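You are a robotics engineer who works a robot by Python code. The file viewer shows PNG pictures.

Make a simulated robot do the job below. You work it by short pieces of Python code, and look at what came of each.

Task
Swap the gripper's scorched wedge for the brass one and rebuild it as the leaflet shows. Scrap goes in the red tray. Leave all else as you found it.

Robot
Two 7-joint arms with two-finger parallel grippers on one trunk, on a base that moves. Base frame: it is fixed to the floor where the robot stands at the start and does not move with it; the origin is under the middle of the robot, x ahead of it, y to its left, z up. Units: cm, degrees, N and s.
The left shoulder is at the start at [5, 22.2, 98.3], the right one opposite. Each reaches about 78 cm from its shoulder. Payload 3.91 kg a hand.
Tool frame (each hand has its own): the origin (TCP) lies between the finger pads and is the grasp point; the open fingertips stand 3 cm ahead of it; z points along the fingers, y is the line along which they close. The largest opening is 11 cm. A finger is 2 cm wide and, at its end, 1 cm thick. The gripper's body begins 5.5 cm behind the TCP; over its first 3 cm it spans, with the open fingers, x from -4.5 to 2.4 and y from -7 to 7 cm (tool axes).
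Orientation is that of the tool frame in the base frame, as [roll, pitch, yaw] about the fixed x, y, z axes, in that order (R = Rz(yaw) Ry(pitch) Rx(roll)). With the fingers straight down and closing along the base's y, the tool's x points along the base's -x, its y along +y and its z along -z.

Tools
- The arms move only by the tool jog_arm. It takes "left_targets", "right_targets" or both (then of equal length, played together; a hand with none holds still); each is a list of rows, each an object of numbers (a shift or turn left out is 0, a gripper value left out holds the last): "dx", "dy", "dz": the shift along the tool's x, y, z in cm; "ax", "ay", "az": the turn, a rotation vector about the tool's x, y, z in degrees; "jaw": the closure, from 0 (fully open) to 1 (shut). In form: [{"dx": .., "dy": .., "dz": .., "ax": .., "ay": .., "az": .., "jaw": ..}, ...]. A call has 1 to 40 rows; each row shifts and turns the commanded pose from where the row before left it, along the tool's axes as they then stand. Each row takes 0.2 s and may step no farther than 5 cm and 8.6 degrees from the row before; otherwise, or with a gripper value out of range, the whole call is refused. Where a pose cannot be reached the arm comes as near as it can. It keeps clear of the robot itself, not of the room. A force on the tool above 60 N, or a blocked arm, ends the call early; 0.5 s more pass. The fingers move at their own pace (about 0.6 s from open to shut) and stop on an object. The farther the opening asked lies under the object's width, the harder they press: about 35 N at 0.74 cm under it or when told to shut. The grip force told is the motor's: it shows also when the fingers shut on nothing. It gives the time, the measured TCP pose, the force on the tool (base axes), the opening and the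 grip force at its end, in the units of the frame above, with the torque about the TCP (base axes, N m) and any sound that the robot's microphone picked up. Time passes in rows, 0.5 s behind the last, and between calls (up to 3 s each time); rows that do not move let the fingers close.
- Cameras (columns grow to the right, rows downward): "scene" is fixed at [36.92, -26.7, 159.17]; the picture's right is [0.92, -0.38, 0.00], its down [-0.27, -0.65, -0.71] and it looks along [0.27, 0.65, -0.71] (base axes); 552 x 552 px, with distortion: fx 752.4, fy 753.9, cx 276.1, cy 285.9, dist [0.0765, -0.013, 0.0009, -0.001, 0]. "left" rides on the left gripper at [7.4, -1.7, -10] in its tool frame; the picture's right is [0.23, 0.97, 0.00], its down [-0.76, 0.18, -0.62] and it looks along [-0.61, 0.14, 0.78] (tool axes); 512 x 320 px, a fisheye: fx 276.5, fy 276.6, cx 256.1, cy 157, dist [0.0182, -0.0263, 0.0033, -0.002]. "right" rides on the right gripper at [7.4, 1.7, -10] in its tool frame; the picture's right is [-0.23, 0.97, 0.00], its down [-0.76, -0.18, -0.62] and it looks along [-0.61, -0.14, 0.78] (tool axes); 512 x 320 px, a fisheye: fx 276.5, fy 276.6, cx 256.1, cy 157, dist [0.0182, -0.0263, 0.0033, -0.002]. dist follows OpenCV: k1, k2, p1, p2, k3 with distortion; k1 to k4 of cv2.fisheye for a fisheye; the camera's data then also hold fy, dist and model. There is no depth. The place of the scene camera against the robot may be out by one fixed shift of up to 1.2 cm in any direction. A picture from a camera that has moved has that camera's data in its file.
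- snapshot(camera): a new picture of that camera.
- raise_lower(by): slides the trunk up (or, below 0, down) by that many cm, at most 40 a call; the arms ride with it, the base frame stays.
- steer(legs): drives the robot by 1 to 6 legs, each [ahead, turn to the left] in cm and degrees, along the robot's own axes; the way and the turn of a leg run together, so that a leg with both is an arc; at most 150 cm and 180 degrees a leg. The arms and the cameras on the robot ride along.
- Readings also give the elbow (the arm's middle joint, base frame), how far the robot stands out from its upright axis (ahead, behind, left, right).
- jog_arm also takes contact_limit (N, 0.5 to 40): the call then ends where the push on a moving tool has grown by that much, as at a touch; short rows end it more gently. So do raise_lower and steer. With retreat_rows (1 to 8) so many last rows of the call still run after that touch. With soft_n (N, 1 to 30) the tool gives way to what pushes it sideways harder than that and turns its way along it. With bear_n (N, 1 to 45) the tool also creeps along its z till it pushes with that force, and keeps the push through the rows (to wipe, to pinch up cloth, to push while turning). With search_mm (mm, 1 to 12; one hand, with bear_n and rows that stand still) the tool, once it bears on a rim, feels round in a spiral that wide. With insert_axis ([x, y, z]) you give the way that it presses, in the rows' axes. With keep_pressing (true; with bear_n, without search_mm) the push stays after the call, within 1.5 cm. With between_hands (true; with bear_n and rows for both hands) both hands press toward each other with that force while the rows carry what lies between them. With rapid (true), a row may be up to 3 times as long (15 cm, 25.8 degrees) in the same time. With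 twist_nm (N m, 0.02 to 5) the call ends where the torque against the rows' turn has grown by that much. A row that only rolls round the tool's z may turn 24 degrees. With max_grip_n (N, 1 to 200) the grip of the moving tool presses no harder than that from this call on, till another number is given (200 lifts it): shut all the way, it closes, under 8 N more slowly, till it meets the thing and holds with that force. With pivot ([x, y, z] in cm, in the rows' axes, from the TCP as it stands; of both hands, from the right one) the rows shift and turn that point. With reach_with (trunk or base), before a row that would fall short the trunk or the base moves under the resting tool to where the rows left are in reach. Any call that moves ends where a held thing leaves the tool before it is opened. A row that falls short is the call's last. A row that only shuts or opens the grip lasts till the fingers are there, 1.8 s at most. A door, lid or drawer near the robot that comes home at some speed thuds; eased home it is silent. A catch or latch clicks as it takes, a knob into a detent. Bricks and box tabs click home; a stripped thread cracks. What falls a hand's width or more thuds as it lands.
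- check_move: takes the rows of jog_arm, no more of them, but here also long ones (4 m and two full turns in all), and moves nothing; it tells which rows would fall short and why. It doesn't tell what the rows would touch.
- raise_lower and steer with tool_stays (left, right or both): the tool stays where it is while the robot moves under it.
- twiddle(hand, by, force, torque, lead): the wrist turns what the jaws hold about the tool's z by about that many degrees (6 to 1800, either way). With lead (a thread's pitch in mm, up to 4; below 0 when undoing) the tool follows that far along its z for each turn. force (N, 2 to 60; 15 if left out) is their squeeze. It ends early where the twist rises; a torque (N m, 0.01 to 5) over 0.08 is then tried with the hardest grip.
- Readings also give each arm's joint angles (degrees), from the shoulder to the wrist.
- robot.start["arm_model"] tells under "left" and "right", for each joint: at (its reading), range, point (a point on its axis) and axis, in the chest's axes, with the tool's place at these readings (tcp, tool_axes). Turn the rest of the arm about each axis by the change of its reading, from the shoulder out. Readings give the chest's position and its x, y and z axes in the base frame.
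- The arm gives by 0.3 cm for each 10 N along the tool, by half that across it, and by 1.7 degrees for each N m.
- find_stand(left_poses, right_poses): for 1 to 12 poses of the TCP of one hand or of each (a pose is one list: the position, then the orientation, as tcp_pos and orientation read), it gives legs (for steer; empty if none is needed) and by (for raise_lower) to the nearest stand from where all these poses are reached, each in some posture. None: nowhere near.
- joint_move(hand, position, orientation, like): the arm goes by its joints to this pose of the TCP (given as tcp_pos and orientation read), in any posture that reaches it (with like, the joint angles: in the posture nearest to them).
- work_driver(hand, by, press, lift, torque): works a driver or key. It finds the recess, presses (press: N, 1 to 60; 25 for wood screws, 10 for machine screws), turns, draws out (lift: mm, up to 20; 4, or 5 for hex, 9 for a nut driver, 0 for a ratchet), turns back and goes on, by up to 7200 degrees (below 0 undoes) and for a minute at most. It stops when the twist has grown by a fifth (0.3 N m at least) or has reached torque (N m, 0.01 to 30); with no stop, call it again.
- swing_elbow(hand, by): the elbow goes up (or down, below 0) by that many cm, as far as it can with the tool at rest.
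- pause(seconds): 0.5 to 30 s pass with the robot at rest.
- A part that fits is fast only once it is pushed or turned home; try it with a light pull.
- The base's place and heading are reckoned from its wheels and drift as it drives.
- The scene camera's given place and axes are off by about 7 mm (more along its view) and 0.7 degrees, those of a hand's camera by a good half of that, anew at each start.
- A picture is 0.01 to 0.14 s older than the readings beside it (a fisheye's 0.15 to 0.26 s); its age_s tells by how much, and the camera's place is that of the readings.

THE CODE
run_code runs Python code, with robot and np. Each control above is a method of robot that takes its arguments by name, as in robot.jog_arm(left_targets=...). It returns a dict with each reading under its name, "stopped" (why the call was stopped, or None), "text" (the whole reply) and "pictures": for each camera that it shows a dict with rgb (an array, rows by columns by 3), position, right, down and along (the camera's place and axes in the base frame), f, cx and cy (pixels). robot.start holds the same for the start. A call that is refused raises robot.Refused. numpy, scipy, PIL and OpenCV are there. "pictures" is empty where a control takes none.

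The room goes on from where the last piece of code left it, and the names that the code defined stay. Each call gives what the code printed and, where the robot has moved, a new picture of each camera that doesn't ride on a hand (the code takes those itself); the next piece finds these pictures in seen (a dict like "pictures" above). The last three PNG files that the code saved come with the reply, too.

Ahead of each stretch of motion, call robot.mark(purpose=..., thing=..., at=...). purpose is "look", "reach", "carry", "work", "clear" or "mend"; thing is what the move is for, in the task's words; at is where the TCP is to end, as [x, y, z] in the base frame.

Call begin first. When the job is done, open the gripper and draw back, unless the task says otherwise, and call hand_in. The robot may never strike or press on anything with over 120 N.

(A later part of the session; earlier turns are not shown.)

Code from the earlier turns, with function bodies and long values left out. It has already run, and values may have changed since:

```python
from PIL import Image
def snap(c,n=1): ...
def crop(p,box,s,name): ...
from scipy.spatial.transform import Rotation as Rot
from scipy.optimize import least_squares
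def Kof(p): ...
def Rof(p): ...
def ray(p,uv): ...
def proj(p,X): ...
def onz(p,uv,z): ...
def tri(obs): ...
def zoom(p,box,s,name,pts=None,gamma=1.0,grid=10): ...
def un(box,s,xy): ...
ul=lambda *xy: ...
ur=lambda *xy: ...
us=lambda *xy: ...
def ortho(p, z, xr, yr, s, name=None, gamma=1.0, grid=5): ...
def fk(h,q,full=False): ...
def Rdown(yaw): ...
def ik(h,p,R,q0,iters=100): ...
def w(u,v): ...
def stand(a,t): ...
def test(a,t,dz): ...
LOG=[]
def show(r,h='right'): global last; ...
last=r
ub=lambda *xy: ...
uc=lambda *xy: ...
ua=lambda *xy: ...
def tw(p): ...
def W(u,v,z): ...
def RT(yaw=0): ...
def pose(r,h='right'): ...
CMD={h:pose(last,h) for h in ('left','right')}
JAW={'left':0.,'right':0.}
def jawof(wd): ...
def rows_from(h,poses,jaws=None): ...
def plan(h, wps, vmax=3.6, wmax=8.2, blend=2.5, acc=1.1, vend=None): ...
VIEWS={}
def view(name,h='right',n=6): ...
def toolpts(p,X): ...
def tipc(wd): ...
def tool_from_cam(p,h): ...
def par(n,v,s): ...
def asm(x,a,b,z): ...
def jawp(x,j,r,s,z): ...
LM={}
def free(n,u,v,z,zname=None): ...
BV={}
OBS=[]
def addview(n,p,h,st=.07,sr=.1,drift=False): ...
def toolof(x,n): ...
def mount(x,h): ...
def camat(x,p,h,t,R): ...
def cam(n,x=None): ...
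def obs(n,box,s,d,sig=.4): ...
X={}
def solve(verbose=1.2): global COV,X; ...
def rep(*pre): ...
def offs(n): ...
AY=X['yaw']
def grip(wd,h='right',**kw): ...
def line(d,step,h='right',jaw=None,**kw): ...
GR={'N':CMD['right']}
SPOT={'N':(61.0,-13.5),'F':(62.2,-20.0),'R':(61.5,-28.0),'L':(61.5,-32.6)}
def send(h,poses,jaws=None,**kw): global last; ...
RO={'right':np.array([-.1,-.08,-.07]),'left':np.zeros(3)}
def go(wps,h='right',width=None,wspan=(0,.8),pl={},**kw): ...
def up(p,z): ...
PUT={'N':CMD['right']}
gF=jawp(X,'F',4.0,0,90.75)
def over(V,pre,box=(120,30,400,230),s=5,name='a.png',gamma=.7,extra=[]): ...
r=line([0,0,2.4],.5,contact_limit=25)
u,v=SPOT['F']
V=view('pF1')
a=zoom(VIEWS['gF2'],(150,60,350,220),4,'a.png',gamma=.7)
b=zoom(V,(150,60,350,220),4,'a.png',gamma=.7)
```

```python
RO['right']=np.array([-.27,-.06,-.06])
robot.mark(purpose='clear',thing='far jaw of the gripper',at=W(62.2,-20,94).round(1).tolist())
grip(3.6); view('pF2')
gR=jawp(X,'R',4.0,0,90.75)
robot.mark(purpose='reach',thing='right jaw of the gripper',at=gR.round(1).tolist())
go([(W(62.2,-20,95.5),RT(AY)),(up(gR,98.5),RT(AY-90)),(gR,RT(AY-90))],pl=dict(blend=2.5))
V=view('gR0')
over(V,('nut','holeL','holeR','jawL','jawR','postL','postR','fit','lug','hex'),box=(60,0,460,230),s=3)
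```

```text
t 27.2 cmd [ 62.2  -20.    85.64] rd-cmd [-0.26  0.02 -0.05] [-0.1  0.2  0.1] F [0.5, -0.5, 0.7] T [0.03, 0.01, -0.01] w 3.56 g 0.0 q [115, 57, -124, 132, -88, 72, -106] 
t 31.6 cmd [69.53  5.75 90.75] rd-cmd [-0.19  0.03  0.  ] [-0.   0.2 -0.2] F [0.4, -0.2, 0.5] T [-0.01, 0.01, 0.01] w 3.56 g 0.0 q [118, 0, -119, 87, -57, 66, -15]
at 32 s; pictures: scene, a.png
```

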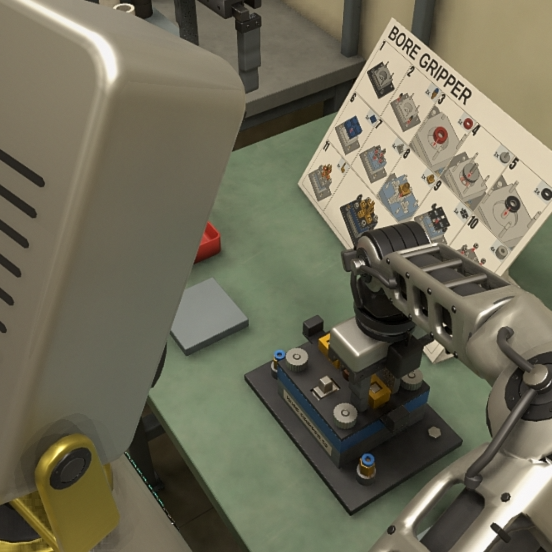

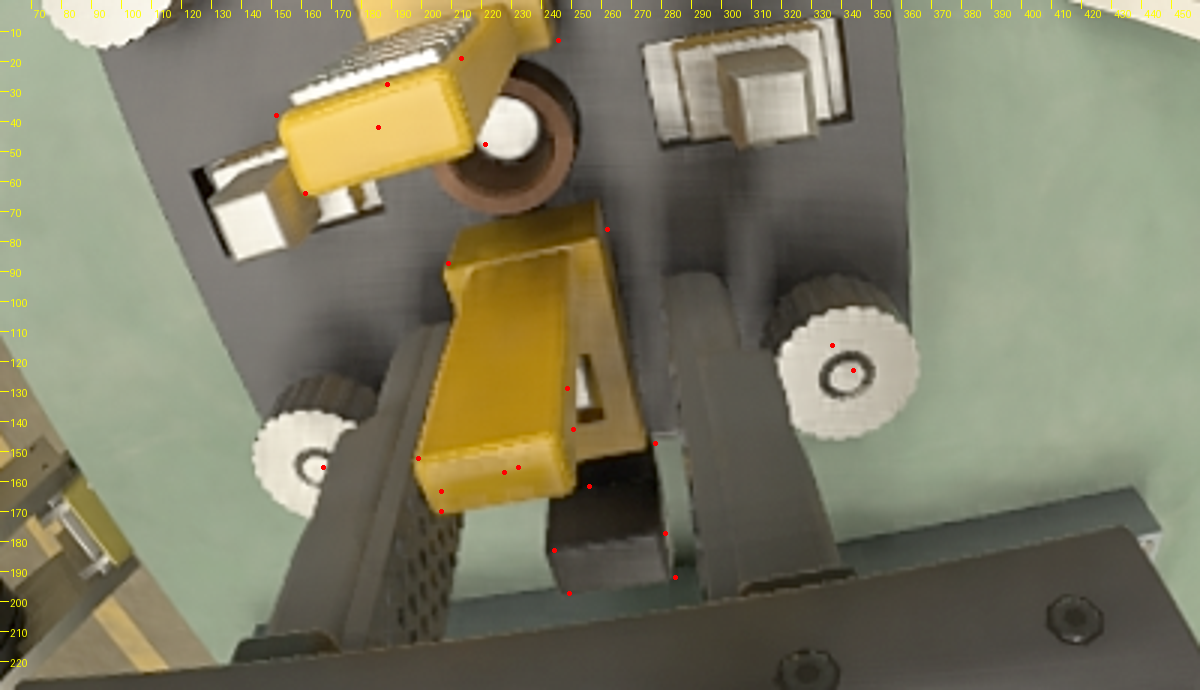

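```python
robot.mark(purpose='work',thing='right jaw of the gripper',at=(gR+[0,0,2.4]).round(1).tolist())
send('right',[(CMD['right'][0]+W(-.08,0,0),CMD['right'][1])],[jawof(1.6)]); GR['R']=CMD['right']; view('gR1')
r=line([0,0,2.4],.5,contact_limit=25)
assert not r['stopped'] and r['right_grip_width']>2.2
view('gR2')
u,v=SPOT['R']
robot.mark(purpose='carry',thing='right jaw of the gripper',at=W(u,v,85.74).round(1).tolist())
go([(W(69.4,3,96),RT(AY-90)),(W(u,v,95.5),RT(AY-90)),(W(u,v,85.74),RT(AY-90))],pl=dict(blend=2.5))
PUT['R']=CMD['right']
V=view('pR1')
a=zoom(VIEWS['gR2'],(150,20,350,220),4,'a.png',gamma=.7); b=zoom(V,(150,20,350,220),4,'a.png',gamma=.7); Image.fromarray(np.hstack([a,b])).save('a.png')
```

```text
t 32.2 cmd [69.45  5.75 90.75] rd-cmd [-0.24  0.   -0.06] [-0.   0.2 -0.2] F [0.8, 0.4, -0.6] T [-0.03, 0.0, 0.0] w 2.37 g 27.7 q [118, 0, -119, 87, -57, 66, -15] 
t 33.7 cmd [69.45  5.75 93.15] rd-cmd [-0.35 -0.09  0.05] [-0.1  0.2 -0.2] F [0.6, -0.4, -1.8] T [-0.03, 0.02, 0.01] w 2.38 g 28.3 q [121, 1, -118, 87, -54, 68, -16] 
t 37.5 cmd [ 61.5  -28.    85.74] rd-cmd [-0.21 -0.04 -0.06] [-0.   0.2 -0.2] F [-0.5, -0.8, -1.9] T [-0.02, -0.03, 0.01] w 2.38 g 27.8 q [112, 77, -120, 133, -92, 81, -32]
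at 38 s; pictures: scene, a.png
```

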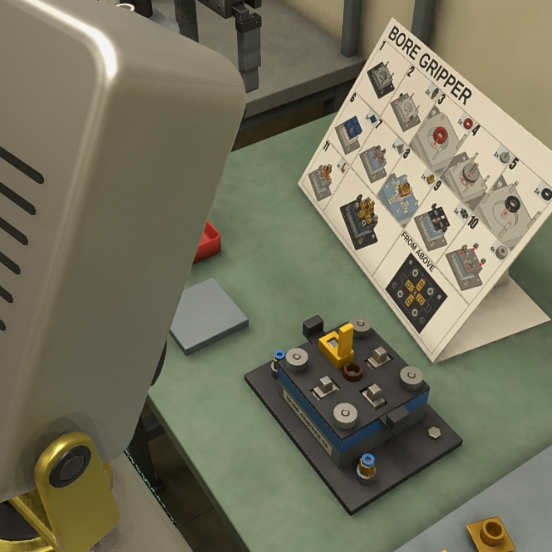

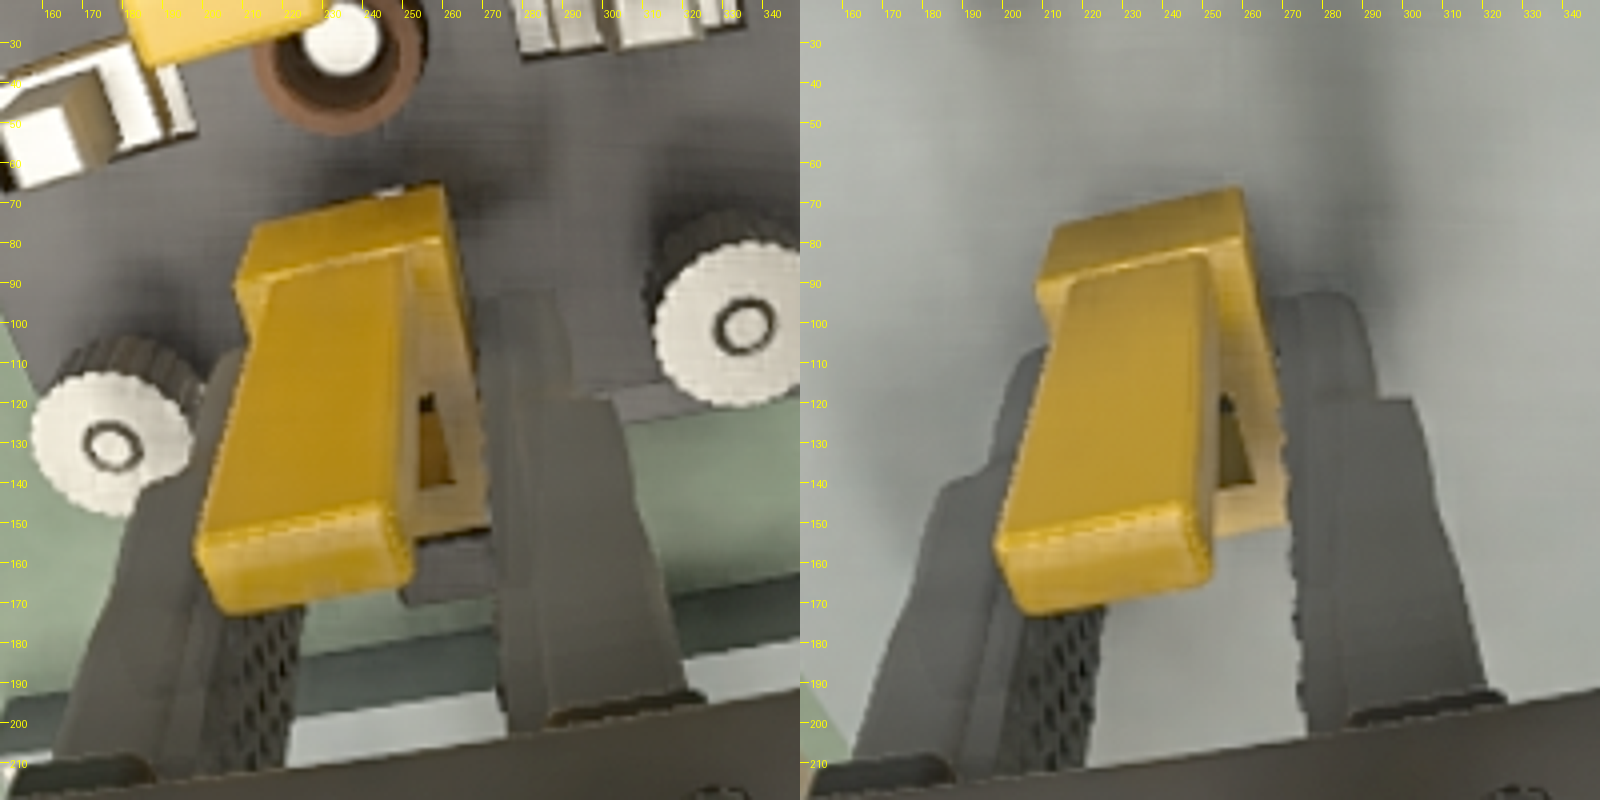

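```python
r=line([0,0,-.12],.12); PUT['R']=CMD['right']
robot.mark(purpose='clear',thing='right jaw of the gripper',at=W(61.5,-28,94).round(1).tolist())
grip(3.6); view('pR2')
gL=jawp(X,'L',4.0,0,90.75)+W(-.06,0,0)
robot.mark(purpose='reach',thing='left jaw of the gripper',at=gL.round(1).tolist())
go([(W(61.5,-28,96),RT(AY-90)),(up(gL,100),RT(AY-90)),(gL,RT(AY-90))],pl=dict(blend=2.5))
V=view('gL0')
over(V,('nut','holeL','jawL','postL','fit','lug','hex'),box=(60,0,460,230),s=3)
```

```text
t 37.9 cmd [ 61.5  -28.    85.62] rd-cmd [-0.2  -0.05  0.05] [-0.   0.1 -0.2] F [-0.5, -1.6, 3.1] T [0.02, -0.05, -0.01] w 2.38 g 28.2 q [112, 77, -120, 133, -92, 81, -32] 
t 38.9 cmd [ 61.5  -28.    85.62] rd-cmd [-0.19 -0.05  0.06] [-0.   0.1 -0.2] F [-0.8, 0.2, -0.3] T [-0.01, 0.0, -0.02] w 3.56 g 0.1 q [112, 77, -120, 133, -92, 81, -32] 
t 43.6 cmd [69.38 13.75 90.75] rd-cmd [-0.27  0.01 -0.16] [-0.   0.2 -0.2] F [-0.1, 0.0, 0.6] T [0.02, 0.01, -0.02] w 3.56 g 0.0 q [105, -10, -106, 69, -69, 79, -11]
at 44 s; pictures: scene, a.png
```

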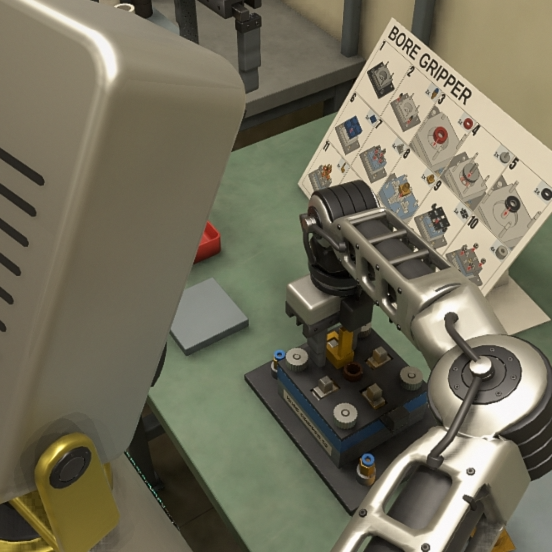

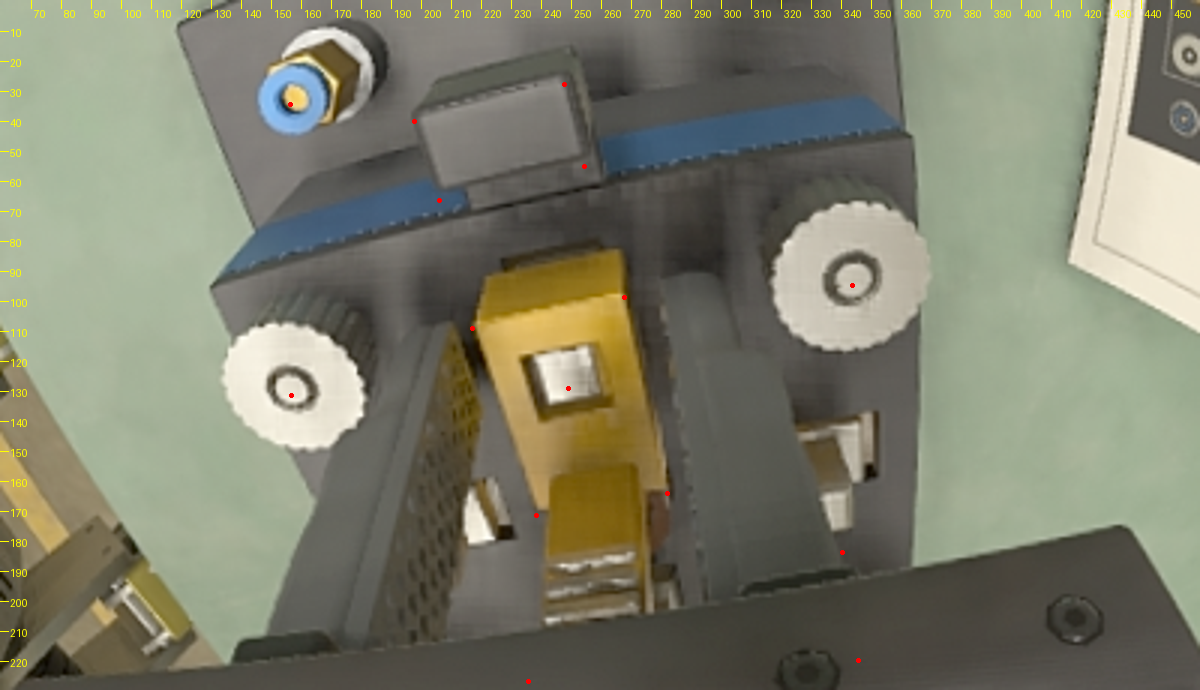

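```python
robot.mark(purpose='work',thing='left jaw of the gripper',at=(gL+[0,0,2.4]).round(1).tolist())
grip(1.6); GR['L']=CMD['right']; view('gL1')
r=line([0,0,2.4],.5,contact_limit=25)
assert not r['stopped'] and r['right_grip_width']>2.2
view('gL2')
u,v=SPOT['L']
robot.mark(purpose='carry',thing='left jaw of the gripper',at=W(u,v,85.65).round(1).tolist())
go([(W(69,12,96),RT(AY-90)),(W(u+1,v+1,96.5),RT(AY-90)),(W(u,v,92),RT(AY-90)),(W(u,v,85.65),RT(AY-90))],pl=dict(blend=2.5))
PUT['L']=CMD['right']
V=view('pL1')
a=zoom(VIEWS['gL2'],(150,20,350,220),4,'a.png',gamma=.7); b=zoom(V,(150,20,350,220),4,'a.png',gamma=.7); Image.fromarray(np.hstack([a,b])).save('a.png')
S1=snap('scene',8); crop(S1,(255,305,455,465),6,'s.png')
```

```text
t 44.4 cmd [69.38 13.75 90.75] rd-cmd [-0.13 -0.21  0.04] [-0.   0.2 -0.2] F [0.4, 0.3, 0.2] T [0.0, 0.03, -0.01] w 2.36 g 35.1 q [105, -10, -106, 69, -69, 79, -11] 
t 45.8 cmd [69.38 13.75 93.15] rd-cmd [-0.24 -0.04 -0.01] [-0.   0.2 -0.2] F [0.1, 0.6, -1.7] T [0.01, -0.01, 0.01] w 2.36 g 34.7 q [108, -10, -105, 68, -66, 81, -12] 
t 50.3 cmd [ 61.5  -32.6   85.65] rd-cmd [-0.2  -0.16 -0.04] [-0.   0.2 -0.2] F [0.3, 0.1, -0.4] T [-0.04, 0.0, -0.04] w 2.36 g 34.9 q [113, 86, -119, 130, -93, 84, -43]
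at 50 s; pictures: scene, a.png, s.png
```

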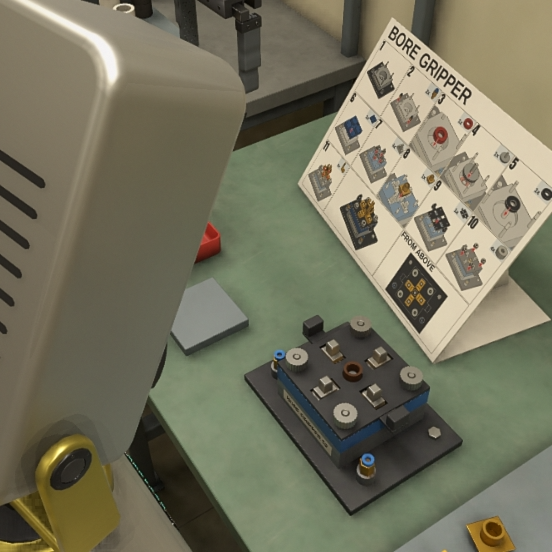

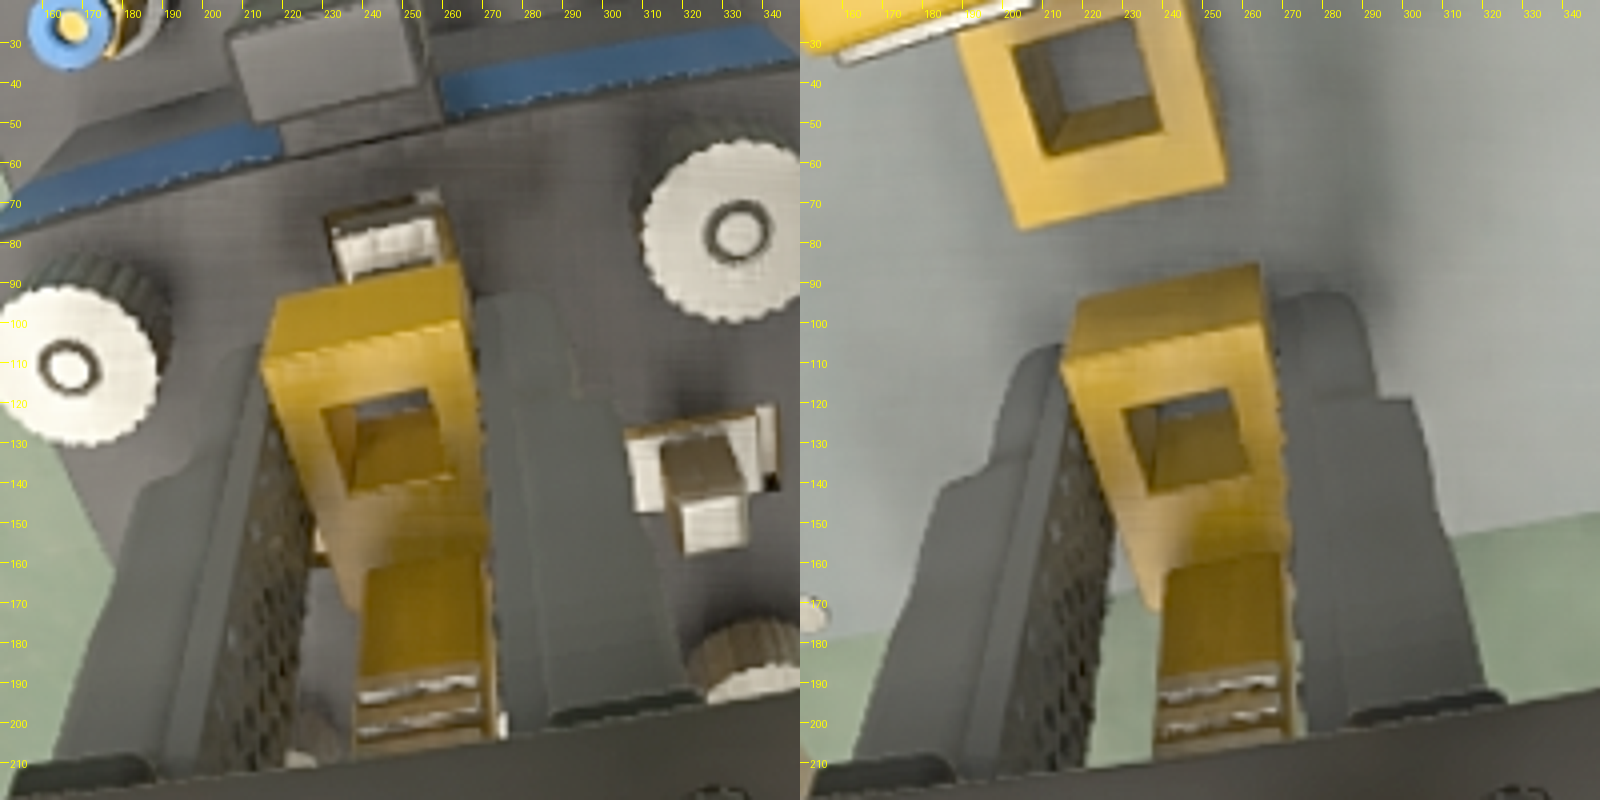

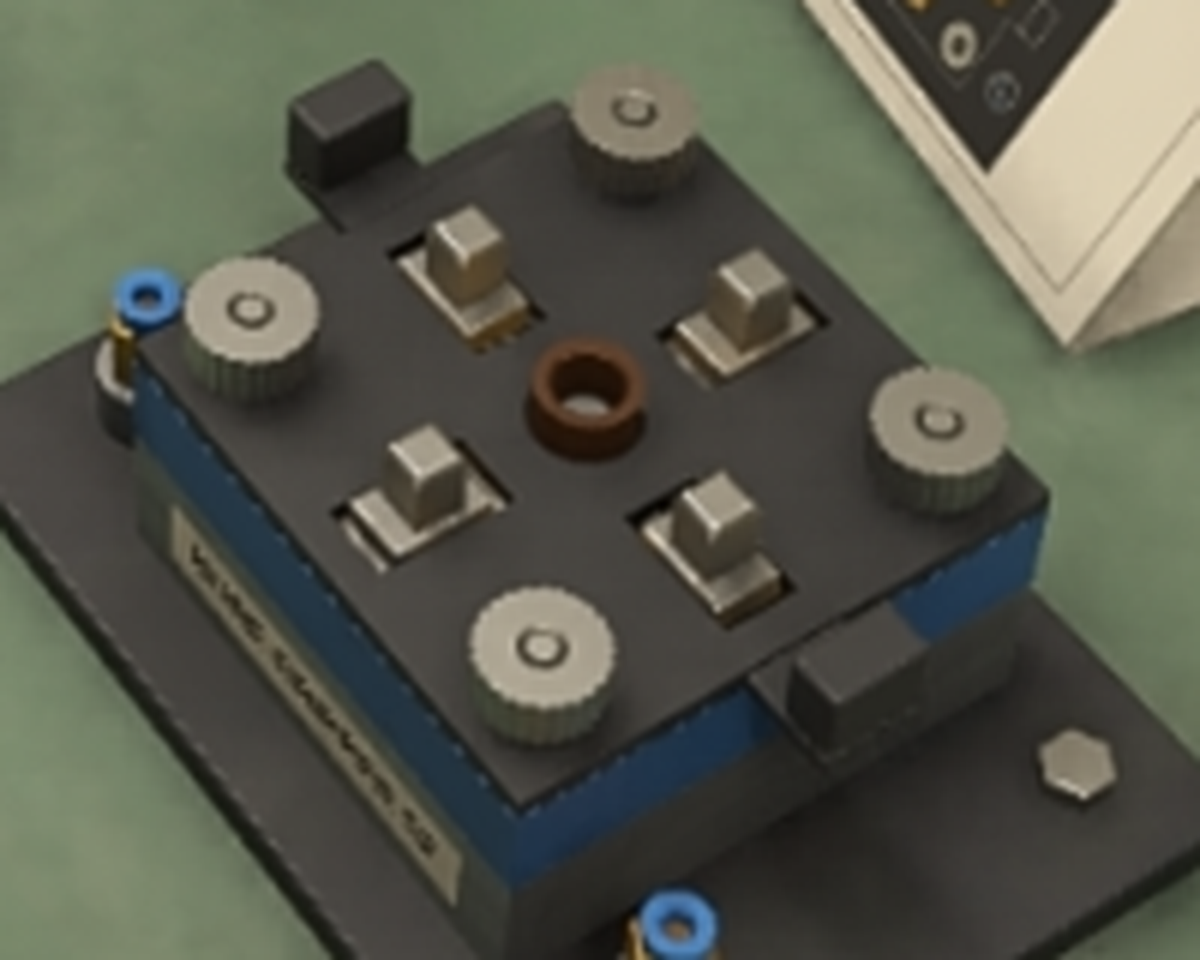

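```python
def addcmd(n,st=.07,sr=.2):
    p=VIEWS[n]; BV[n]=(p,'right',p['cmd'])
    for i in range(3): par(f'{n}.t{i}',0,st); par(f'{n}.r{i}',0,sr)
addcmd('a1')
for n in ('gN0','gF0','gR0','gL0'): addcmd(n)
OBS[:]=[o for o in OBS if (o[0],o[1]) not in (('R1','coverFL'),('R0','postN'))]
obs('gN0',(120,30),5,{'nutNR':(187,510),'nutNL':(1116,325),'holeN':(646,499),'jawNo+':(488,404),'jawNo-':(743,353),'fitL':(1340,159),'coverNL':(1217,97)},.5)
obs('gN0',(0,0),2,{'plateNR':(205,116),'bNL':(15,44),'wtop':(93,393),'h1':(129,439),'h2':(74,443)},.7)
obs('gF0',(100,0),4,{'nutFL':(976,499),'holeL':(878,146),'hexL':(1087,314),'jawLo+':(997,21),'jawLo-':(1017,233),'jawLi+':(613,76),'jawRo-':(36,254),'plateFL':(1180,394),'jawFi-':(436,360)},.6)
obs('gR0',(60,0),3,{'nutFR':(847,374),'nutNR':(316,468),'jawRi-':(443,269),'jawRi+':(601,237),'jawRo+':(647,447)},.6)
obs('gL0',(60,0),3,{'nutNL':(292,387),'nutFL':(852,277),'fitL':(293,98),'coverNL':(211,288),'coverFL':(913,138),'holeL':(567,380),'jawLo+':(475,320),'jawLo-':(628,292),'plateNL':(176,28)},.6)
X={k:v for k,v in X.items() if not k.startswith('a1.')}
solve(); rep()
for n in ('a1','gN0','gF0','gR0','gL0'): print(n,tw([X[f'{n}.t{i}'] for i in range(3)]),tw([X[f'{n}.r{i}'] for i in range(3)]))
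```

```text
rms px 0.32 big: [('right', 'tip4.19 1 1', [-1.6, -0.1])]
right.t0=-0.31(0.04) right.r0=-0.20(0.10) right.t1=0.34(0.04) right.r1=0.09(0.12) right.t2=0.28(0.05) right.r2=0.57(0.14) left.t0=-0.18(0.20) left.r0=0.39(0.21) left.t1=0.22(0.19) left.r1=0.09(0.25) left.t2=-0.22(0.20) left.r2=-0.08(0.24) cu=69.51(0.04) cv=9.76(0.04) yaw=0.48(0.16) na=4.82(0.02) nb=4.82(0.02) nz=88.78(0.07) jo=5.42(0.02) ji=1.46(0.02) jw=1.21(0.01) jz=89.08(0.07) jh=4.01(0.02) pu=8.41(0.03) pv=11.42(0.04) pz=80.72(0.09) fu=-4.52(0.02) fv=9.01(0.03) fz=84.64(0.09) hu=6.00(0.06) hv=9.02(0.04) hz=81.37(0.13) po=2.20(0.04) pi=1.46(0.03) pw=0.80(0.02) ptz=93.90(0.07) tipz=3.00(0.03) tipx=0.95(0.02) lu=1.08(0.02) li=7.57(0.04) lo=8.80(0.03) lz=89.01(0.09) cw=6.47(0.02) cz=87.17(0.08) drF=0.02(0.02) dsF=0.01(0.01) drN=-0.01(0.02) dsN=-0.00(0.01) drL=-0.01(0.02) dsL=-0.00(0.01) drR=0.00(0.02) dsR=0.03(0.02) bz=82.14(0.16) bsz=82.16(0.13) wu=70.59(0.07) wv=-13.06(0.07) wyaw=-16.49(0.47) wh=1.88(0.01) wz=83.88(0.10) wtz=85.54(0.10) dyaw=0.26(0.19) dx=-0.07(0.14) dy=-0.03(0.22)
a1 [ 0.   -0.   -0.03] [ 0.07 -0.08 -0.06]
gN0 [-0.05 -0.02  0.05] [ 0.03  0.01 -0.08]
gF0 [-0.04  0.04 -0.02] [-0.12  0.09  0.07]
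gR0 [ 0.13  0.04 -0.04] [-0.01 -0.03  0.14]
gL0 [-0.01 -0.07  0.06] [ 0.01 -0.08 -0.04]
at 50 s; pictures: none, as the robot has not moved
```

```python
AY2=X['yaw']
robot.mark(purpose='clear',thing='left jaw of the gripper',at=W(61.5,-32.6,94).round(1).tolist())
grip(3.7); view('pL2')
NUT={k:up(LM['nut'+k](X),90.6) for k in ('NR','FR','NL','FL')}
g=NUT['NR']+W(-.05,0,0)
robot.mark(purpose='reach',thing='near-right knurled nut',at=g.round(1).tolist())
go([(W(61.5,-32.6,96),RT(AY-90)),(up(g,96.5),RT(AY-90)),(g,RT(AY-90))],pl=dict(blend=2.5))
V=view('gNR0')
def circ(c,r,n=16): return [np.array(c)+[r*np.cos(a),r*np.sin(a),0] for a in np.arange(n)*2*np.pi/n]
over(V,('nut','fit','lug','hex'),box=(140,30,400,220),s=5,extra=circ(LM['nutNR'](X),1.35))
```

```text
t 50.9 cmd [ 61.5  -32.6   85.65] rd-cmd [-0.21 -0.15 -0.04] [-0.   0.1 -0.2] F [0.3, 0.0, 0.3] T [0.0, 0.02, -0.01] w 3.66 g 0.1 q [113, 86, -119, 130, -93, 84, -43] 
t 55.1 cmd [64.68  4.9  90.6 ] rd-cmd [-0.32 -0.01  0.03] [-0.   0.1 -0.2] F [0.0, 0.4, -0.6] T [-0.04, 0.01, 0.03] w 3.66 g 0.0 q [111, 7, -108, 99, -71, 73, 0]
at 55 s; pictures: scene, a.png
```

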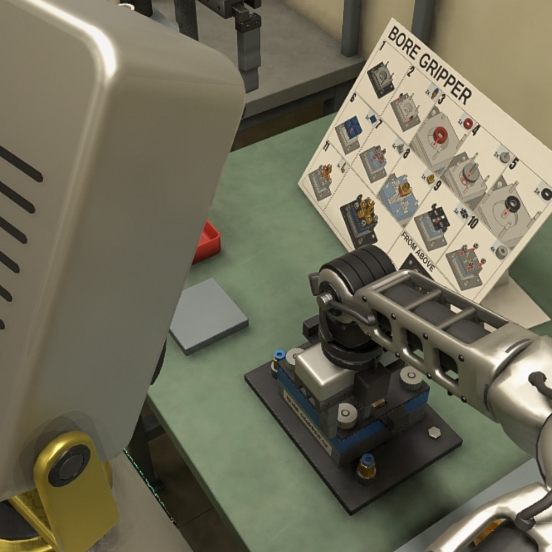

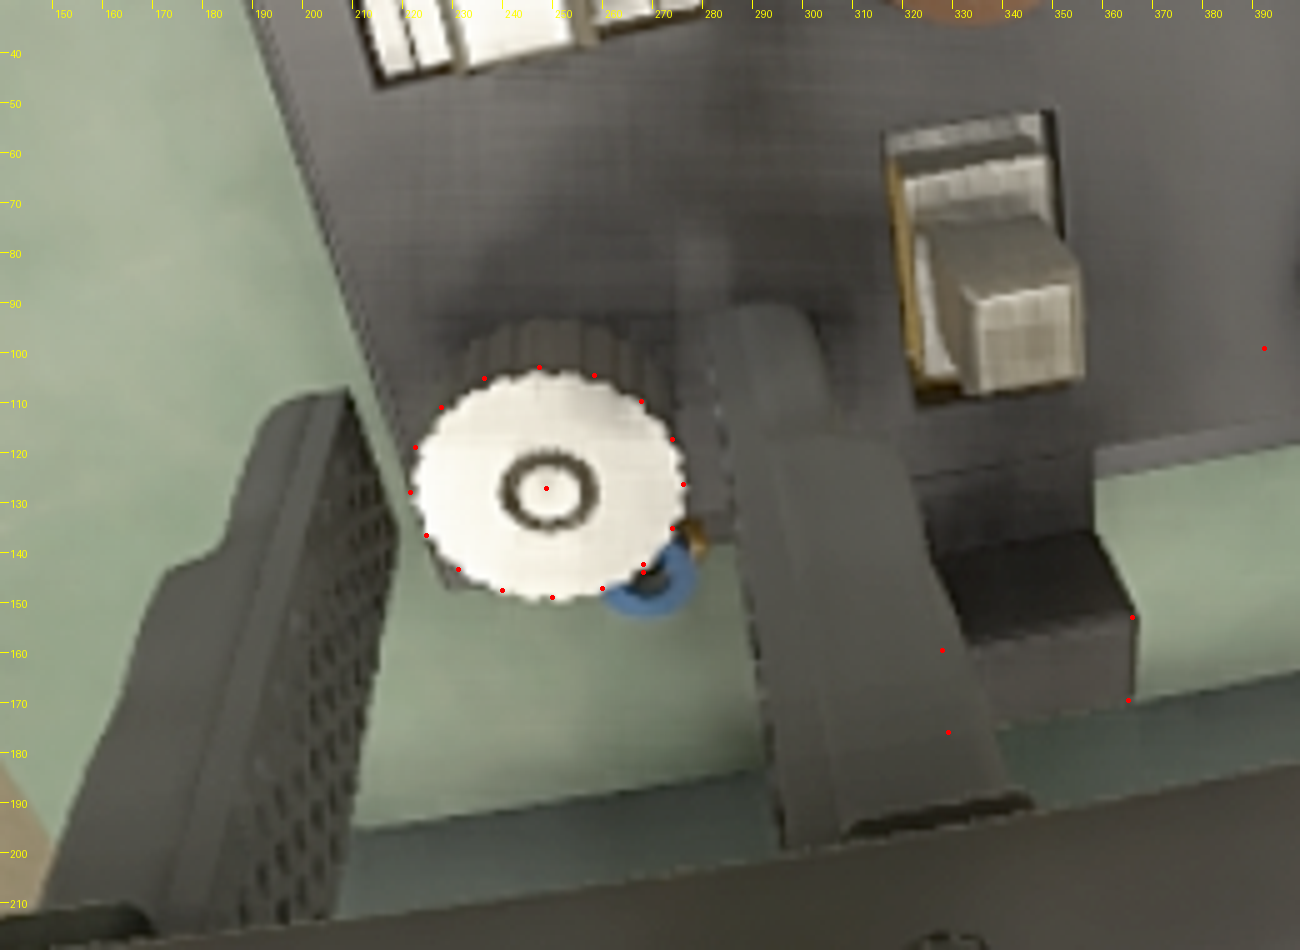

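```python
GR['NR']=CMD['right']
robot.mark(purpose='work',thing='near-right knurled nut',at=(g+[0,0,.2]).round(1).tolist())
r=robot.twiddle(hand='right',by=-720,force=20,torque=0.6,lead=-1.0); last=r
print('\n'.join(l for l in r['text'].split('\n') if not l.startswith('left')))
print(tw(pose(r)[0]))
V=view('gNR1'); zoom(V,(140,30,400,220),5,'a.png',gamma=.7)
```

```text
t: 111.5
right_tcp_pos: [62.61, 16.12, 90.82]
right_orientation: [-179.5, -0.3, 100.5]
right_contact_force: [0.7, 0.1, 0.3]
right_mean force: [-0.18, 0.02, -0.3]
right_wrist_torque: [0.02, 0.03, -0.02]
right_grip_width: 4.08
right_grasp_force: 0.0
right_joint angles: [94.4, 9.5, -90.1, 98.8, -85.1, 89.6, 3.0]
right_elbow: [67.66, -12.31, 109.63]
trunk travel left (down, up): [-31.6, 16.6]
robot x, y, heading: [28.09, 3.46, 14.0]
stands out: [47.6, 29.3, 48.4, 29.6]
chest position: [27.87, 3.48, 107.36]
chest axes: [[0.9699, 0.2435, 0.0], [-0.2435, 0.9699, 0.0], [0.0, 0.0, 1.0]]
fingers rolled: -720.0
strokes: 6
[64.46  5.   90.82]
at 112 s; pictures: scene, a.png
```

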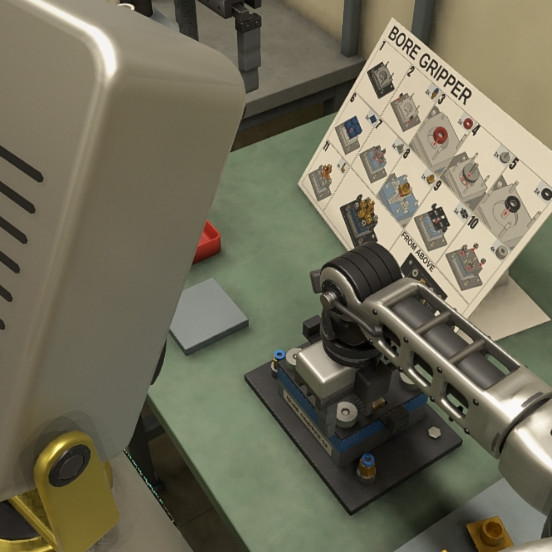

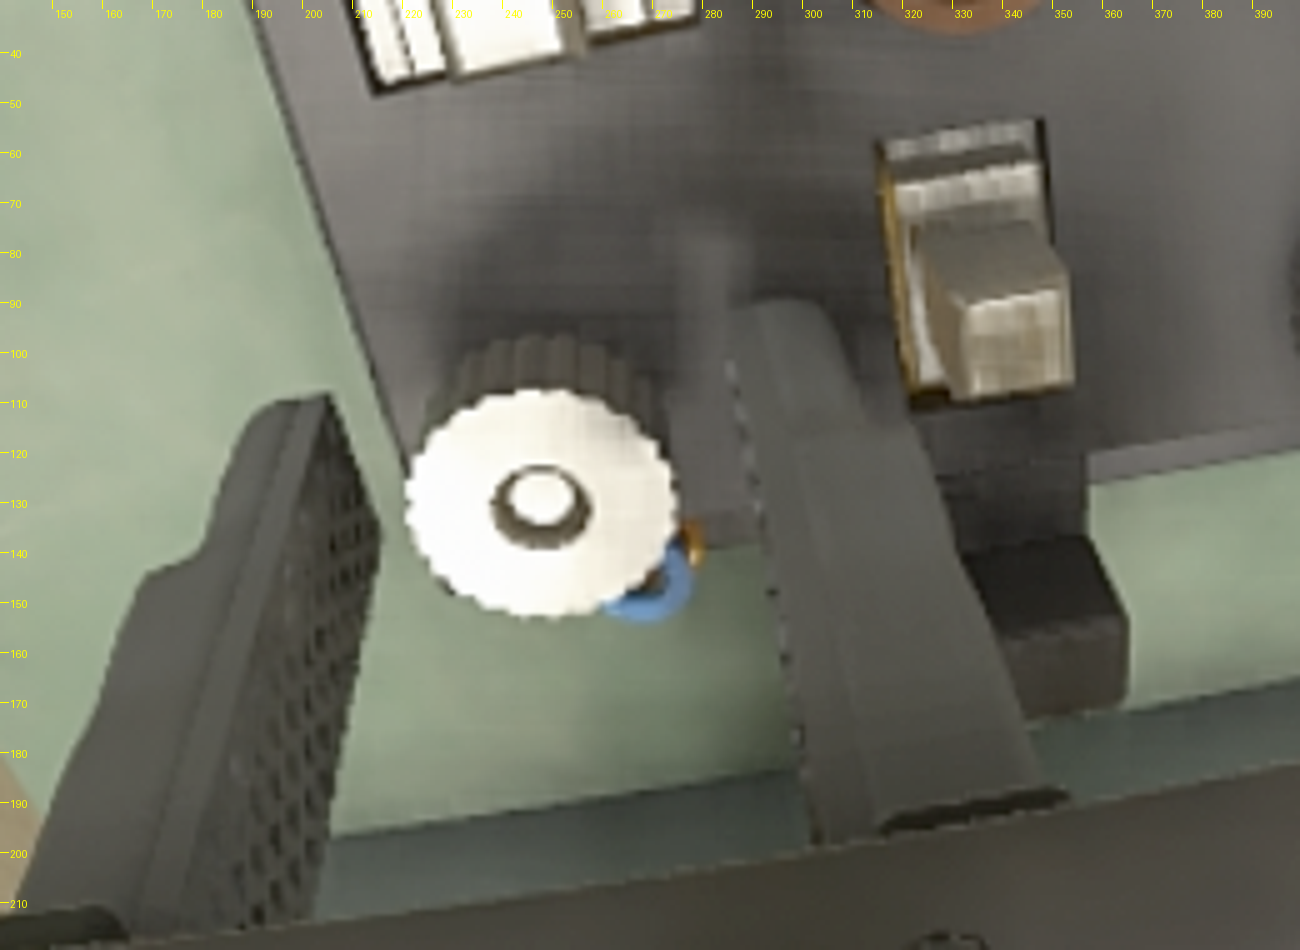

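```python
from scipy.ndimage import map_coordinates, gaussian_filter
def vcam(V,pose_=None,h='right'): return camat(X,V,h,*(pose_ or V['cmd']))
def fitcirc(q,c,r,sign=-1,span=.25,n=48,chan=None,fitr=True,mask=None):
    # sub-pixel edge of a horizontal circle; sign -1: bright inside
    g=gaussian_filter(q['rgb'].astype(float).mean(2) if chan is None else chan(q['rgb'].astype(float)),.6); c=np.array(c,float)
    for it in range(3):
        an=np.arange(n)*2*np.pi/n; rs=np.linspace(r-span,r+span,41); E=[];S=[]
        for a in an:
            P=c+np.c_[rs*np.cos(a),rs*np.sin(a),0*rs]; uv=proj(q,P)
            if uv[:,0].min()<1 or uv[:,0].max()>510 or uv[:,1].min()<1 or uv[:,1].max()>318: continue
            if mask is not None and not mask(a): continue
            I=map_coordinates(g,[uv[:,1],uv[:,0]],order=3,mode='nearest'); d=sign*np.gradient(I); k=np.argmax(d[1:-1])+1
            E.append(P[k,:2]); S.append(max(d[k],1e-3))
        E=np.array(E); S=np.array(S); wt=np.minimum(1,S/np.median(S))
        s=least_squares(lambda v:wt*(np.linalg.norm(E-v[:2],axis=1)-(v[2] if fitr else r)),[c[0],c[1],r],loss='cauchy',f_scale=.03)
        c[:2]=s.x[:2]; r=s.x[2] if fitr else r; span=max(.1,span*.6)
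    return c,r,np.median(np.abs(s.fun))
for n,dz in (('gNR0',0),('gNR1',.2)):
    V=VIEWS[n]; ps=(GR['NR'][0]+[0,0,dz],GR['NR'][1]); q=vcam(V,ps)
    c,rr,e=fitcirc(q,LM['nutNR'](X)+[0,0,dz],1.35); print(n,'nut',tw(c-ps[0]),round(rr,3),round(e,3))
    c,rr,e=fitcirc(q,up(c,X['nz']),.3,span=.1); print(n,'stud',tw(c-ps[0]),round(rr,3),round(e,3))
    print('  tilt vs cmd',Rot.from_matrix(tool_from_cam(V,'right')[1]@ps[1].T).as_rotvec(degrees=True).round(2),Rot.from_matrix(V['tool'][1]@ps[1].T).as_rotvec(degrees=True).round(2),tw(tool_from_cam(V,'right')[0]-ps[0]))
print(robot.check_move(right_targets=[dict(az=24)]*5+[dict(az=-24)]*11)['text'])
try: print(robot.check_move(right_targets=[dict(az=-24,dz=-.01)]*2)['text'])
except Exception as e: print(e)
zoom(VIEWS['gNR1'],(0,0,512,320),2,'r.png',grid=50)
```

```text
gNR0 nut [ 0.07 -0.05 -1.82] 1.326 0.01
gNR0 stud [ 0.07 -0.06 -1.82] 0.304 0.005
  tilt vs cmd [-0.07  0.09  0.01] [-0.02  0.1  -0.22] [-0.01 -0.2   0.15]
gNR1 nut [-0.06 -0.23 -1.82] 1.344 0.009
gNR1 stud [-0.05 -0.23 -2.02] 0.306 0.009
  tilt vs cmd [ 0.24  0.64 -0.14] [ 0.2   0.55 -0.12] [-0.06 -0.02  0.14]
every row is in reach
every row is in reach
at 112 s; pictures: scene, r.png
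```

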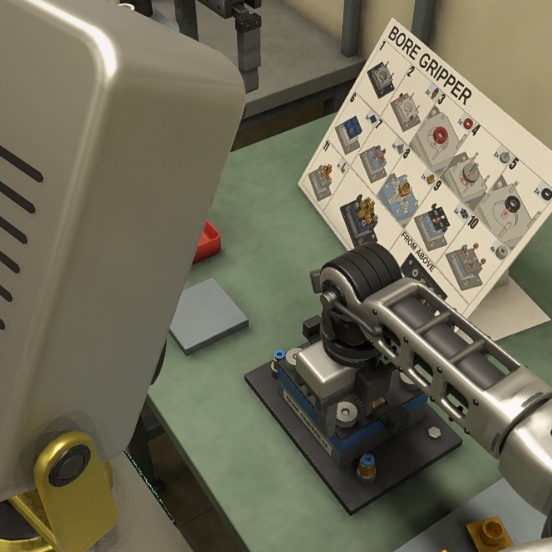

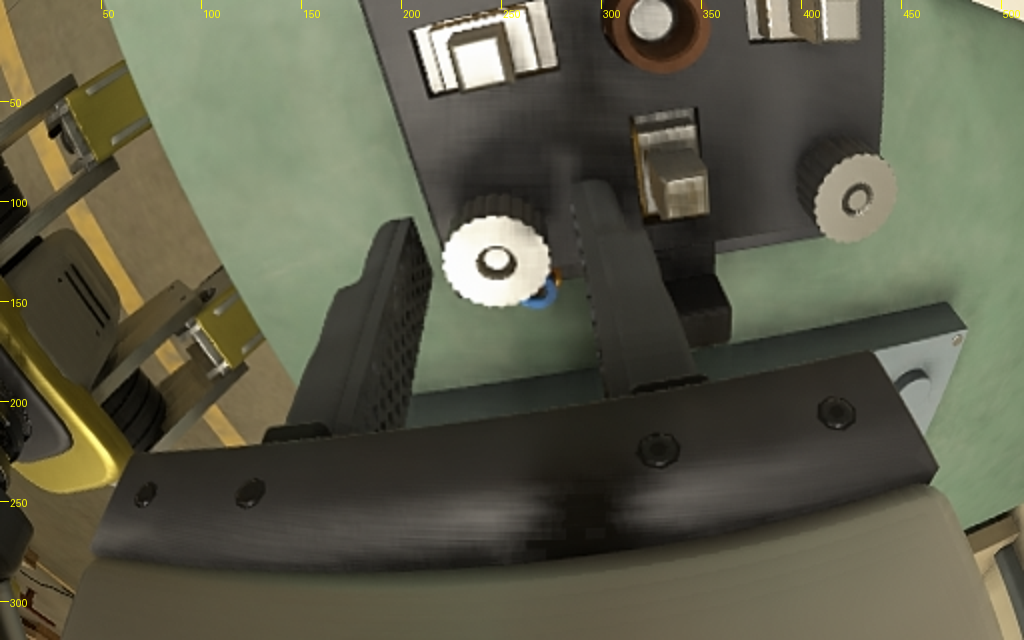

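```python
dR=Rot.from_rotvec([.27,.5,0],degrees=True).as_matrix()
stud=up(LM['nutNR'](X),X['nz'])
CMD['right']=(stud-dR@W(-.055,-.23,-2.02),dR@RT(AY-90))
ST=dict(yaw=AY-90,z=90.8,turned=720)
def stroke(c,y_from,y_to,z,gw=2.3,pull=0.,lead=.1,opened=False,ow=3.6,**kw):
    # (open, wind back,) shut, turn; z follows the thread
    poses=[];jaws=[]; y=ST['yaw']
    if abs(y-y_from)>1e-3:
        if not opened: poses.append(CMD['right']); jaws.append(jawof(ow))
        n=int(np.ceil(abs(y_from-y)/23.95))
        for i in range(n): poses.append((up(c,z),RT(y+(y_from-y)*(i+1)/n))); jaws.append(None)
    if np.abs((poses[-1] if poses else CMD['right'])[0]-up(c,z)).max()>1e-4 or not poses: poses.append((up(c,z),RT(y_from))); jaws.append(None)
    poses.append((up(c,z),RT(y_from))); jaws.append(jawof(gw))
    n=int(np.ceil(abs(y_to-y_from)/23.95)); rise=lead*(y_to-y_from)/360
    for i in range(n): poses.append((up(c,z+rise*(i+1)/n),RT(y_from+(y_to-y_from)*(i+1)/n))); jaws.append(None)
    if pull: poses.append((up(c,z+rise+pull),RT(y_to))); jaws.append(None)
    r=send('right',poses,jaws,**kw); ST['yaw']=y_to; ST['z']=z+rise; ST['turned']+=y_to-y_from
    return r
robot.mark(purpose='work',thing='near-right knurled nut',at=up(stud,91.2).round(1).tolist())
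r=stroke(stud,AY-90,AY+29,ST['z'],pull=.15)
V=view('t'); zoom(V,(140,30,400,220),4,'a.png',gamma=.7); print(ST)
```

```text
t 113.7 cmd [64.73  4.9  90.98] rd-cmd [-0.24  0.13 -0.1 ] [ 0.2  0.2 -0.2] F [3.7, 7.8, -4.9] T [0.22, -0.06, -0.02] w 2.58 g 13.7 q [92, 9, -88, 99, -88, 92, -116] 
{'yaw': np.float64(29.619248531222073), 'z': np.float64(90.83305555555555), 'turned': np.float64(839.0)}
at 114 s; pictures: scene, a.png
```

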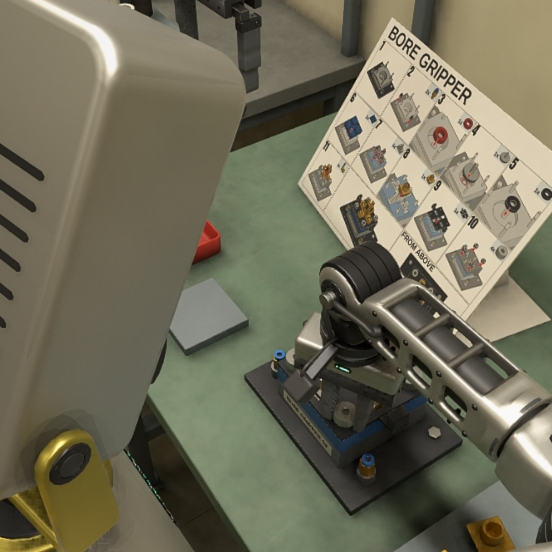

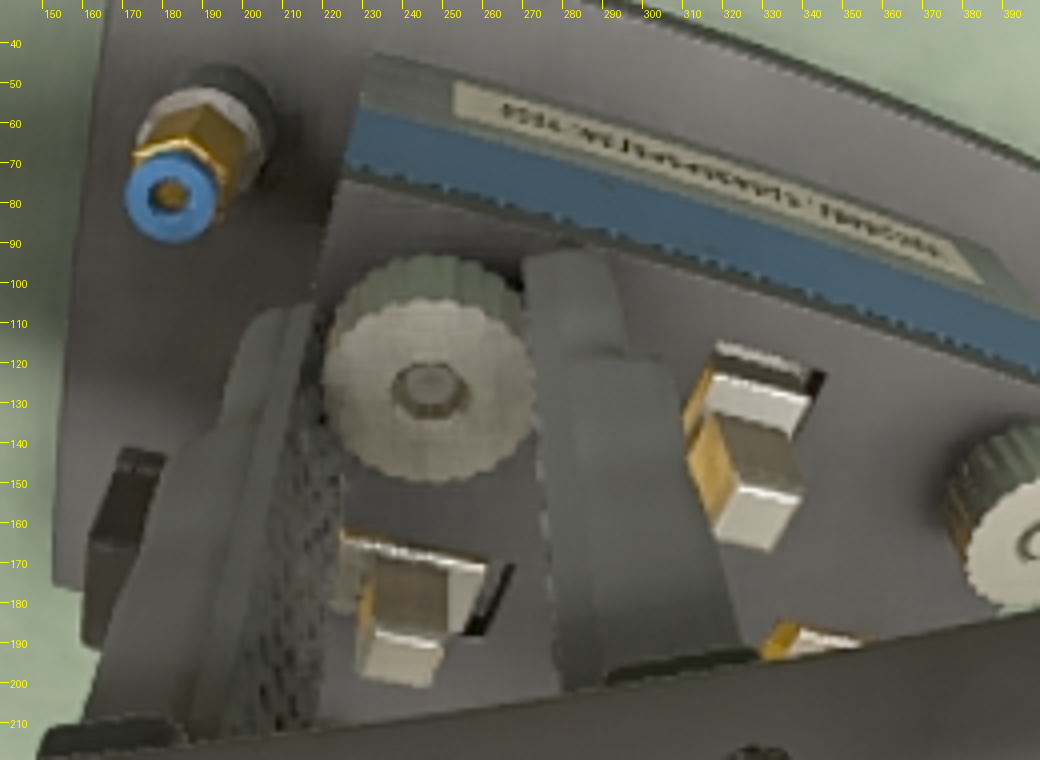

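```python
cNR=stud+W(0,.07,0)
def nutrise(V,c):
    q=vcam(V); s,rs,e1=fitcirc(q,up(c,X['nz']),.3,span=.1)
    return s
for i in range(3):
    r=stroke(cNR,AY-210,AY+29,ST['z'],gw=2.2,pull=.15)
    print(ST)
    if r['stopped'] or r['right_contact_force'][2]>-2.5: break
V=view('t'); zoom(V,(140,30,400,220),4,'a.png',gamma=.7)
```

```text
t 120.2 cmd [64.73  4.97 91.05] rd-cmd [-0.18  0.07 -0.03] [ 0.2  0.1 -0.3] F [-1.7, 5.7, -2.4] T [-0.01, -0.02, -0.01] w 2.56 g 16.7 q [91, 9, -87, 99, -88, 93, -115] 
{'yaw': np.float64(29.619248531222073), 'z': np.float64(90.89944444444444), 'turned': np.float64(1078.0)}
at 120 s; pictures: scene, a.png
```

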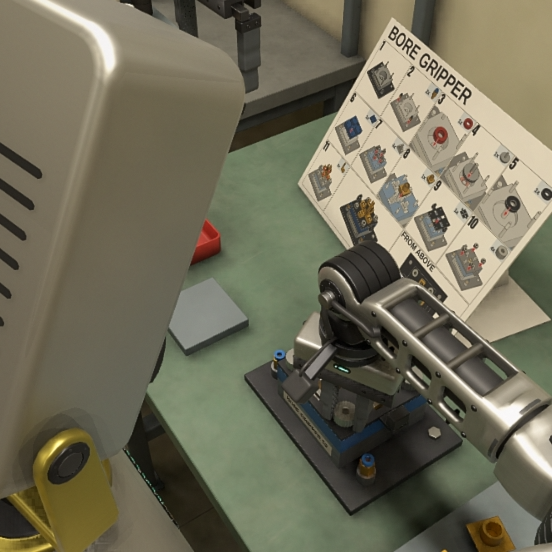

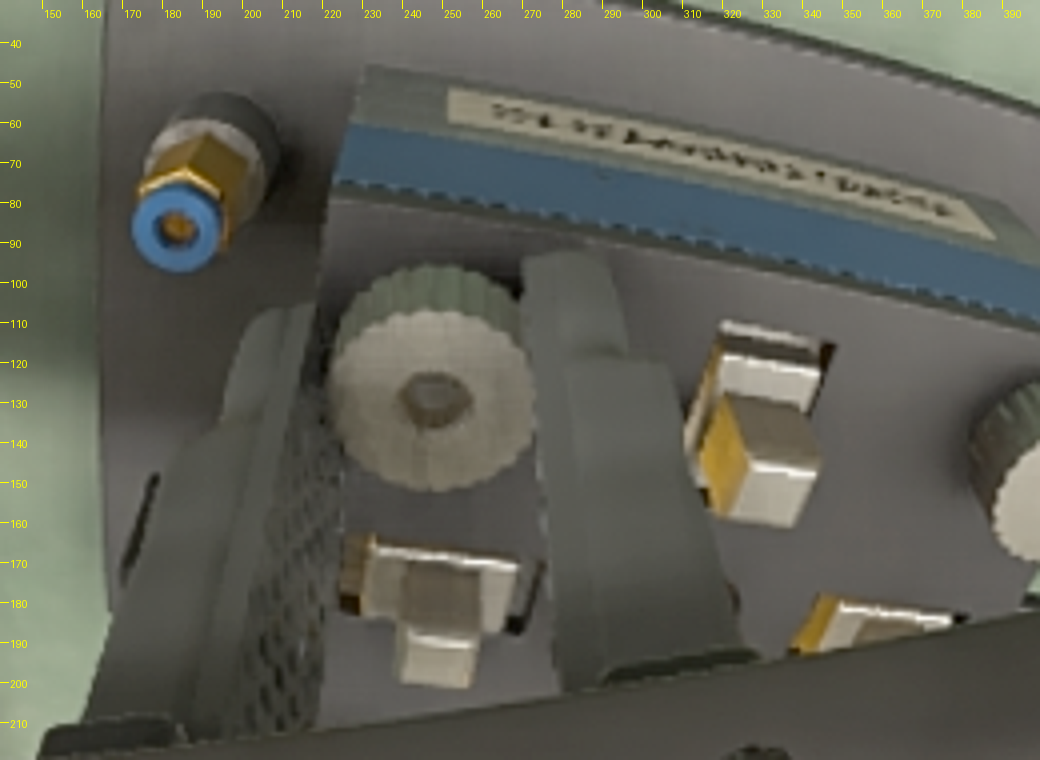

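```python
r=robot.pause(seconds=.5); last=r; print('\n'.join(l for l in r['text'].split('\n') if l.startswith(('right','t:'))))
V=view('t'); print(V['age_s']); over(V,('nut','fit','cover'),box=(140,30,400,220),s=4)
```

```text
t: 120.7
right_tcp_pos: [62.69, 16.17, 91.02]
right_orientation: [179.8, 0.0, -140.7]
right_contact_force: [-1.4, 5.2, -2.5]
right_mean force: [-1.26, 4.41, -2.28]
right_wrist_torque: [-0.04, -0.02, -0.02]
right_grip_width: 2.56
right_grasp_force: 17.1
right_joint angles: [91.4, 9.3, -87.0, 99.1, -88.1, 92.8, -115.5]
right_elbow: [67.57, -12.56, 108.41]
0.219
at 121 s; pictures: scene, a.png
```

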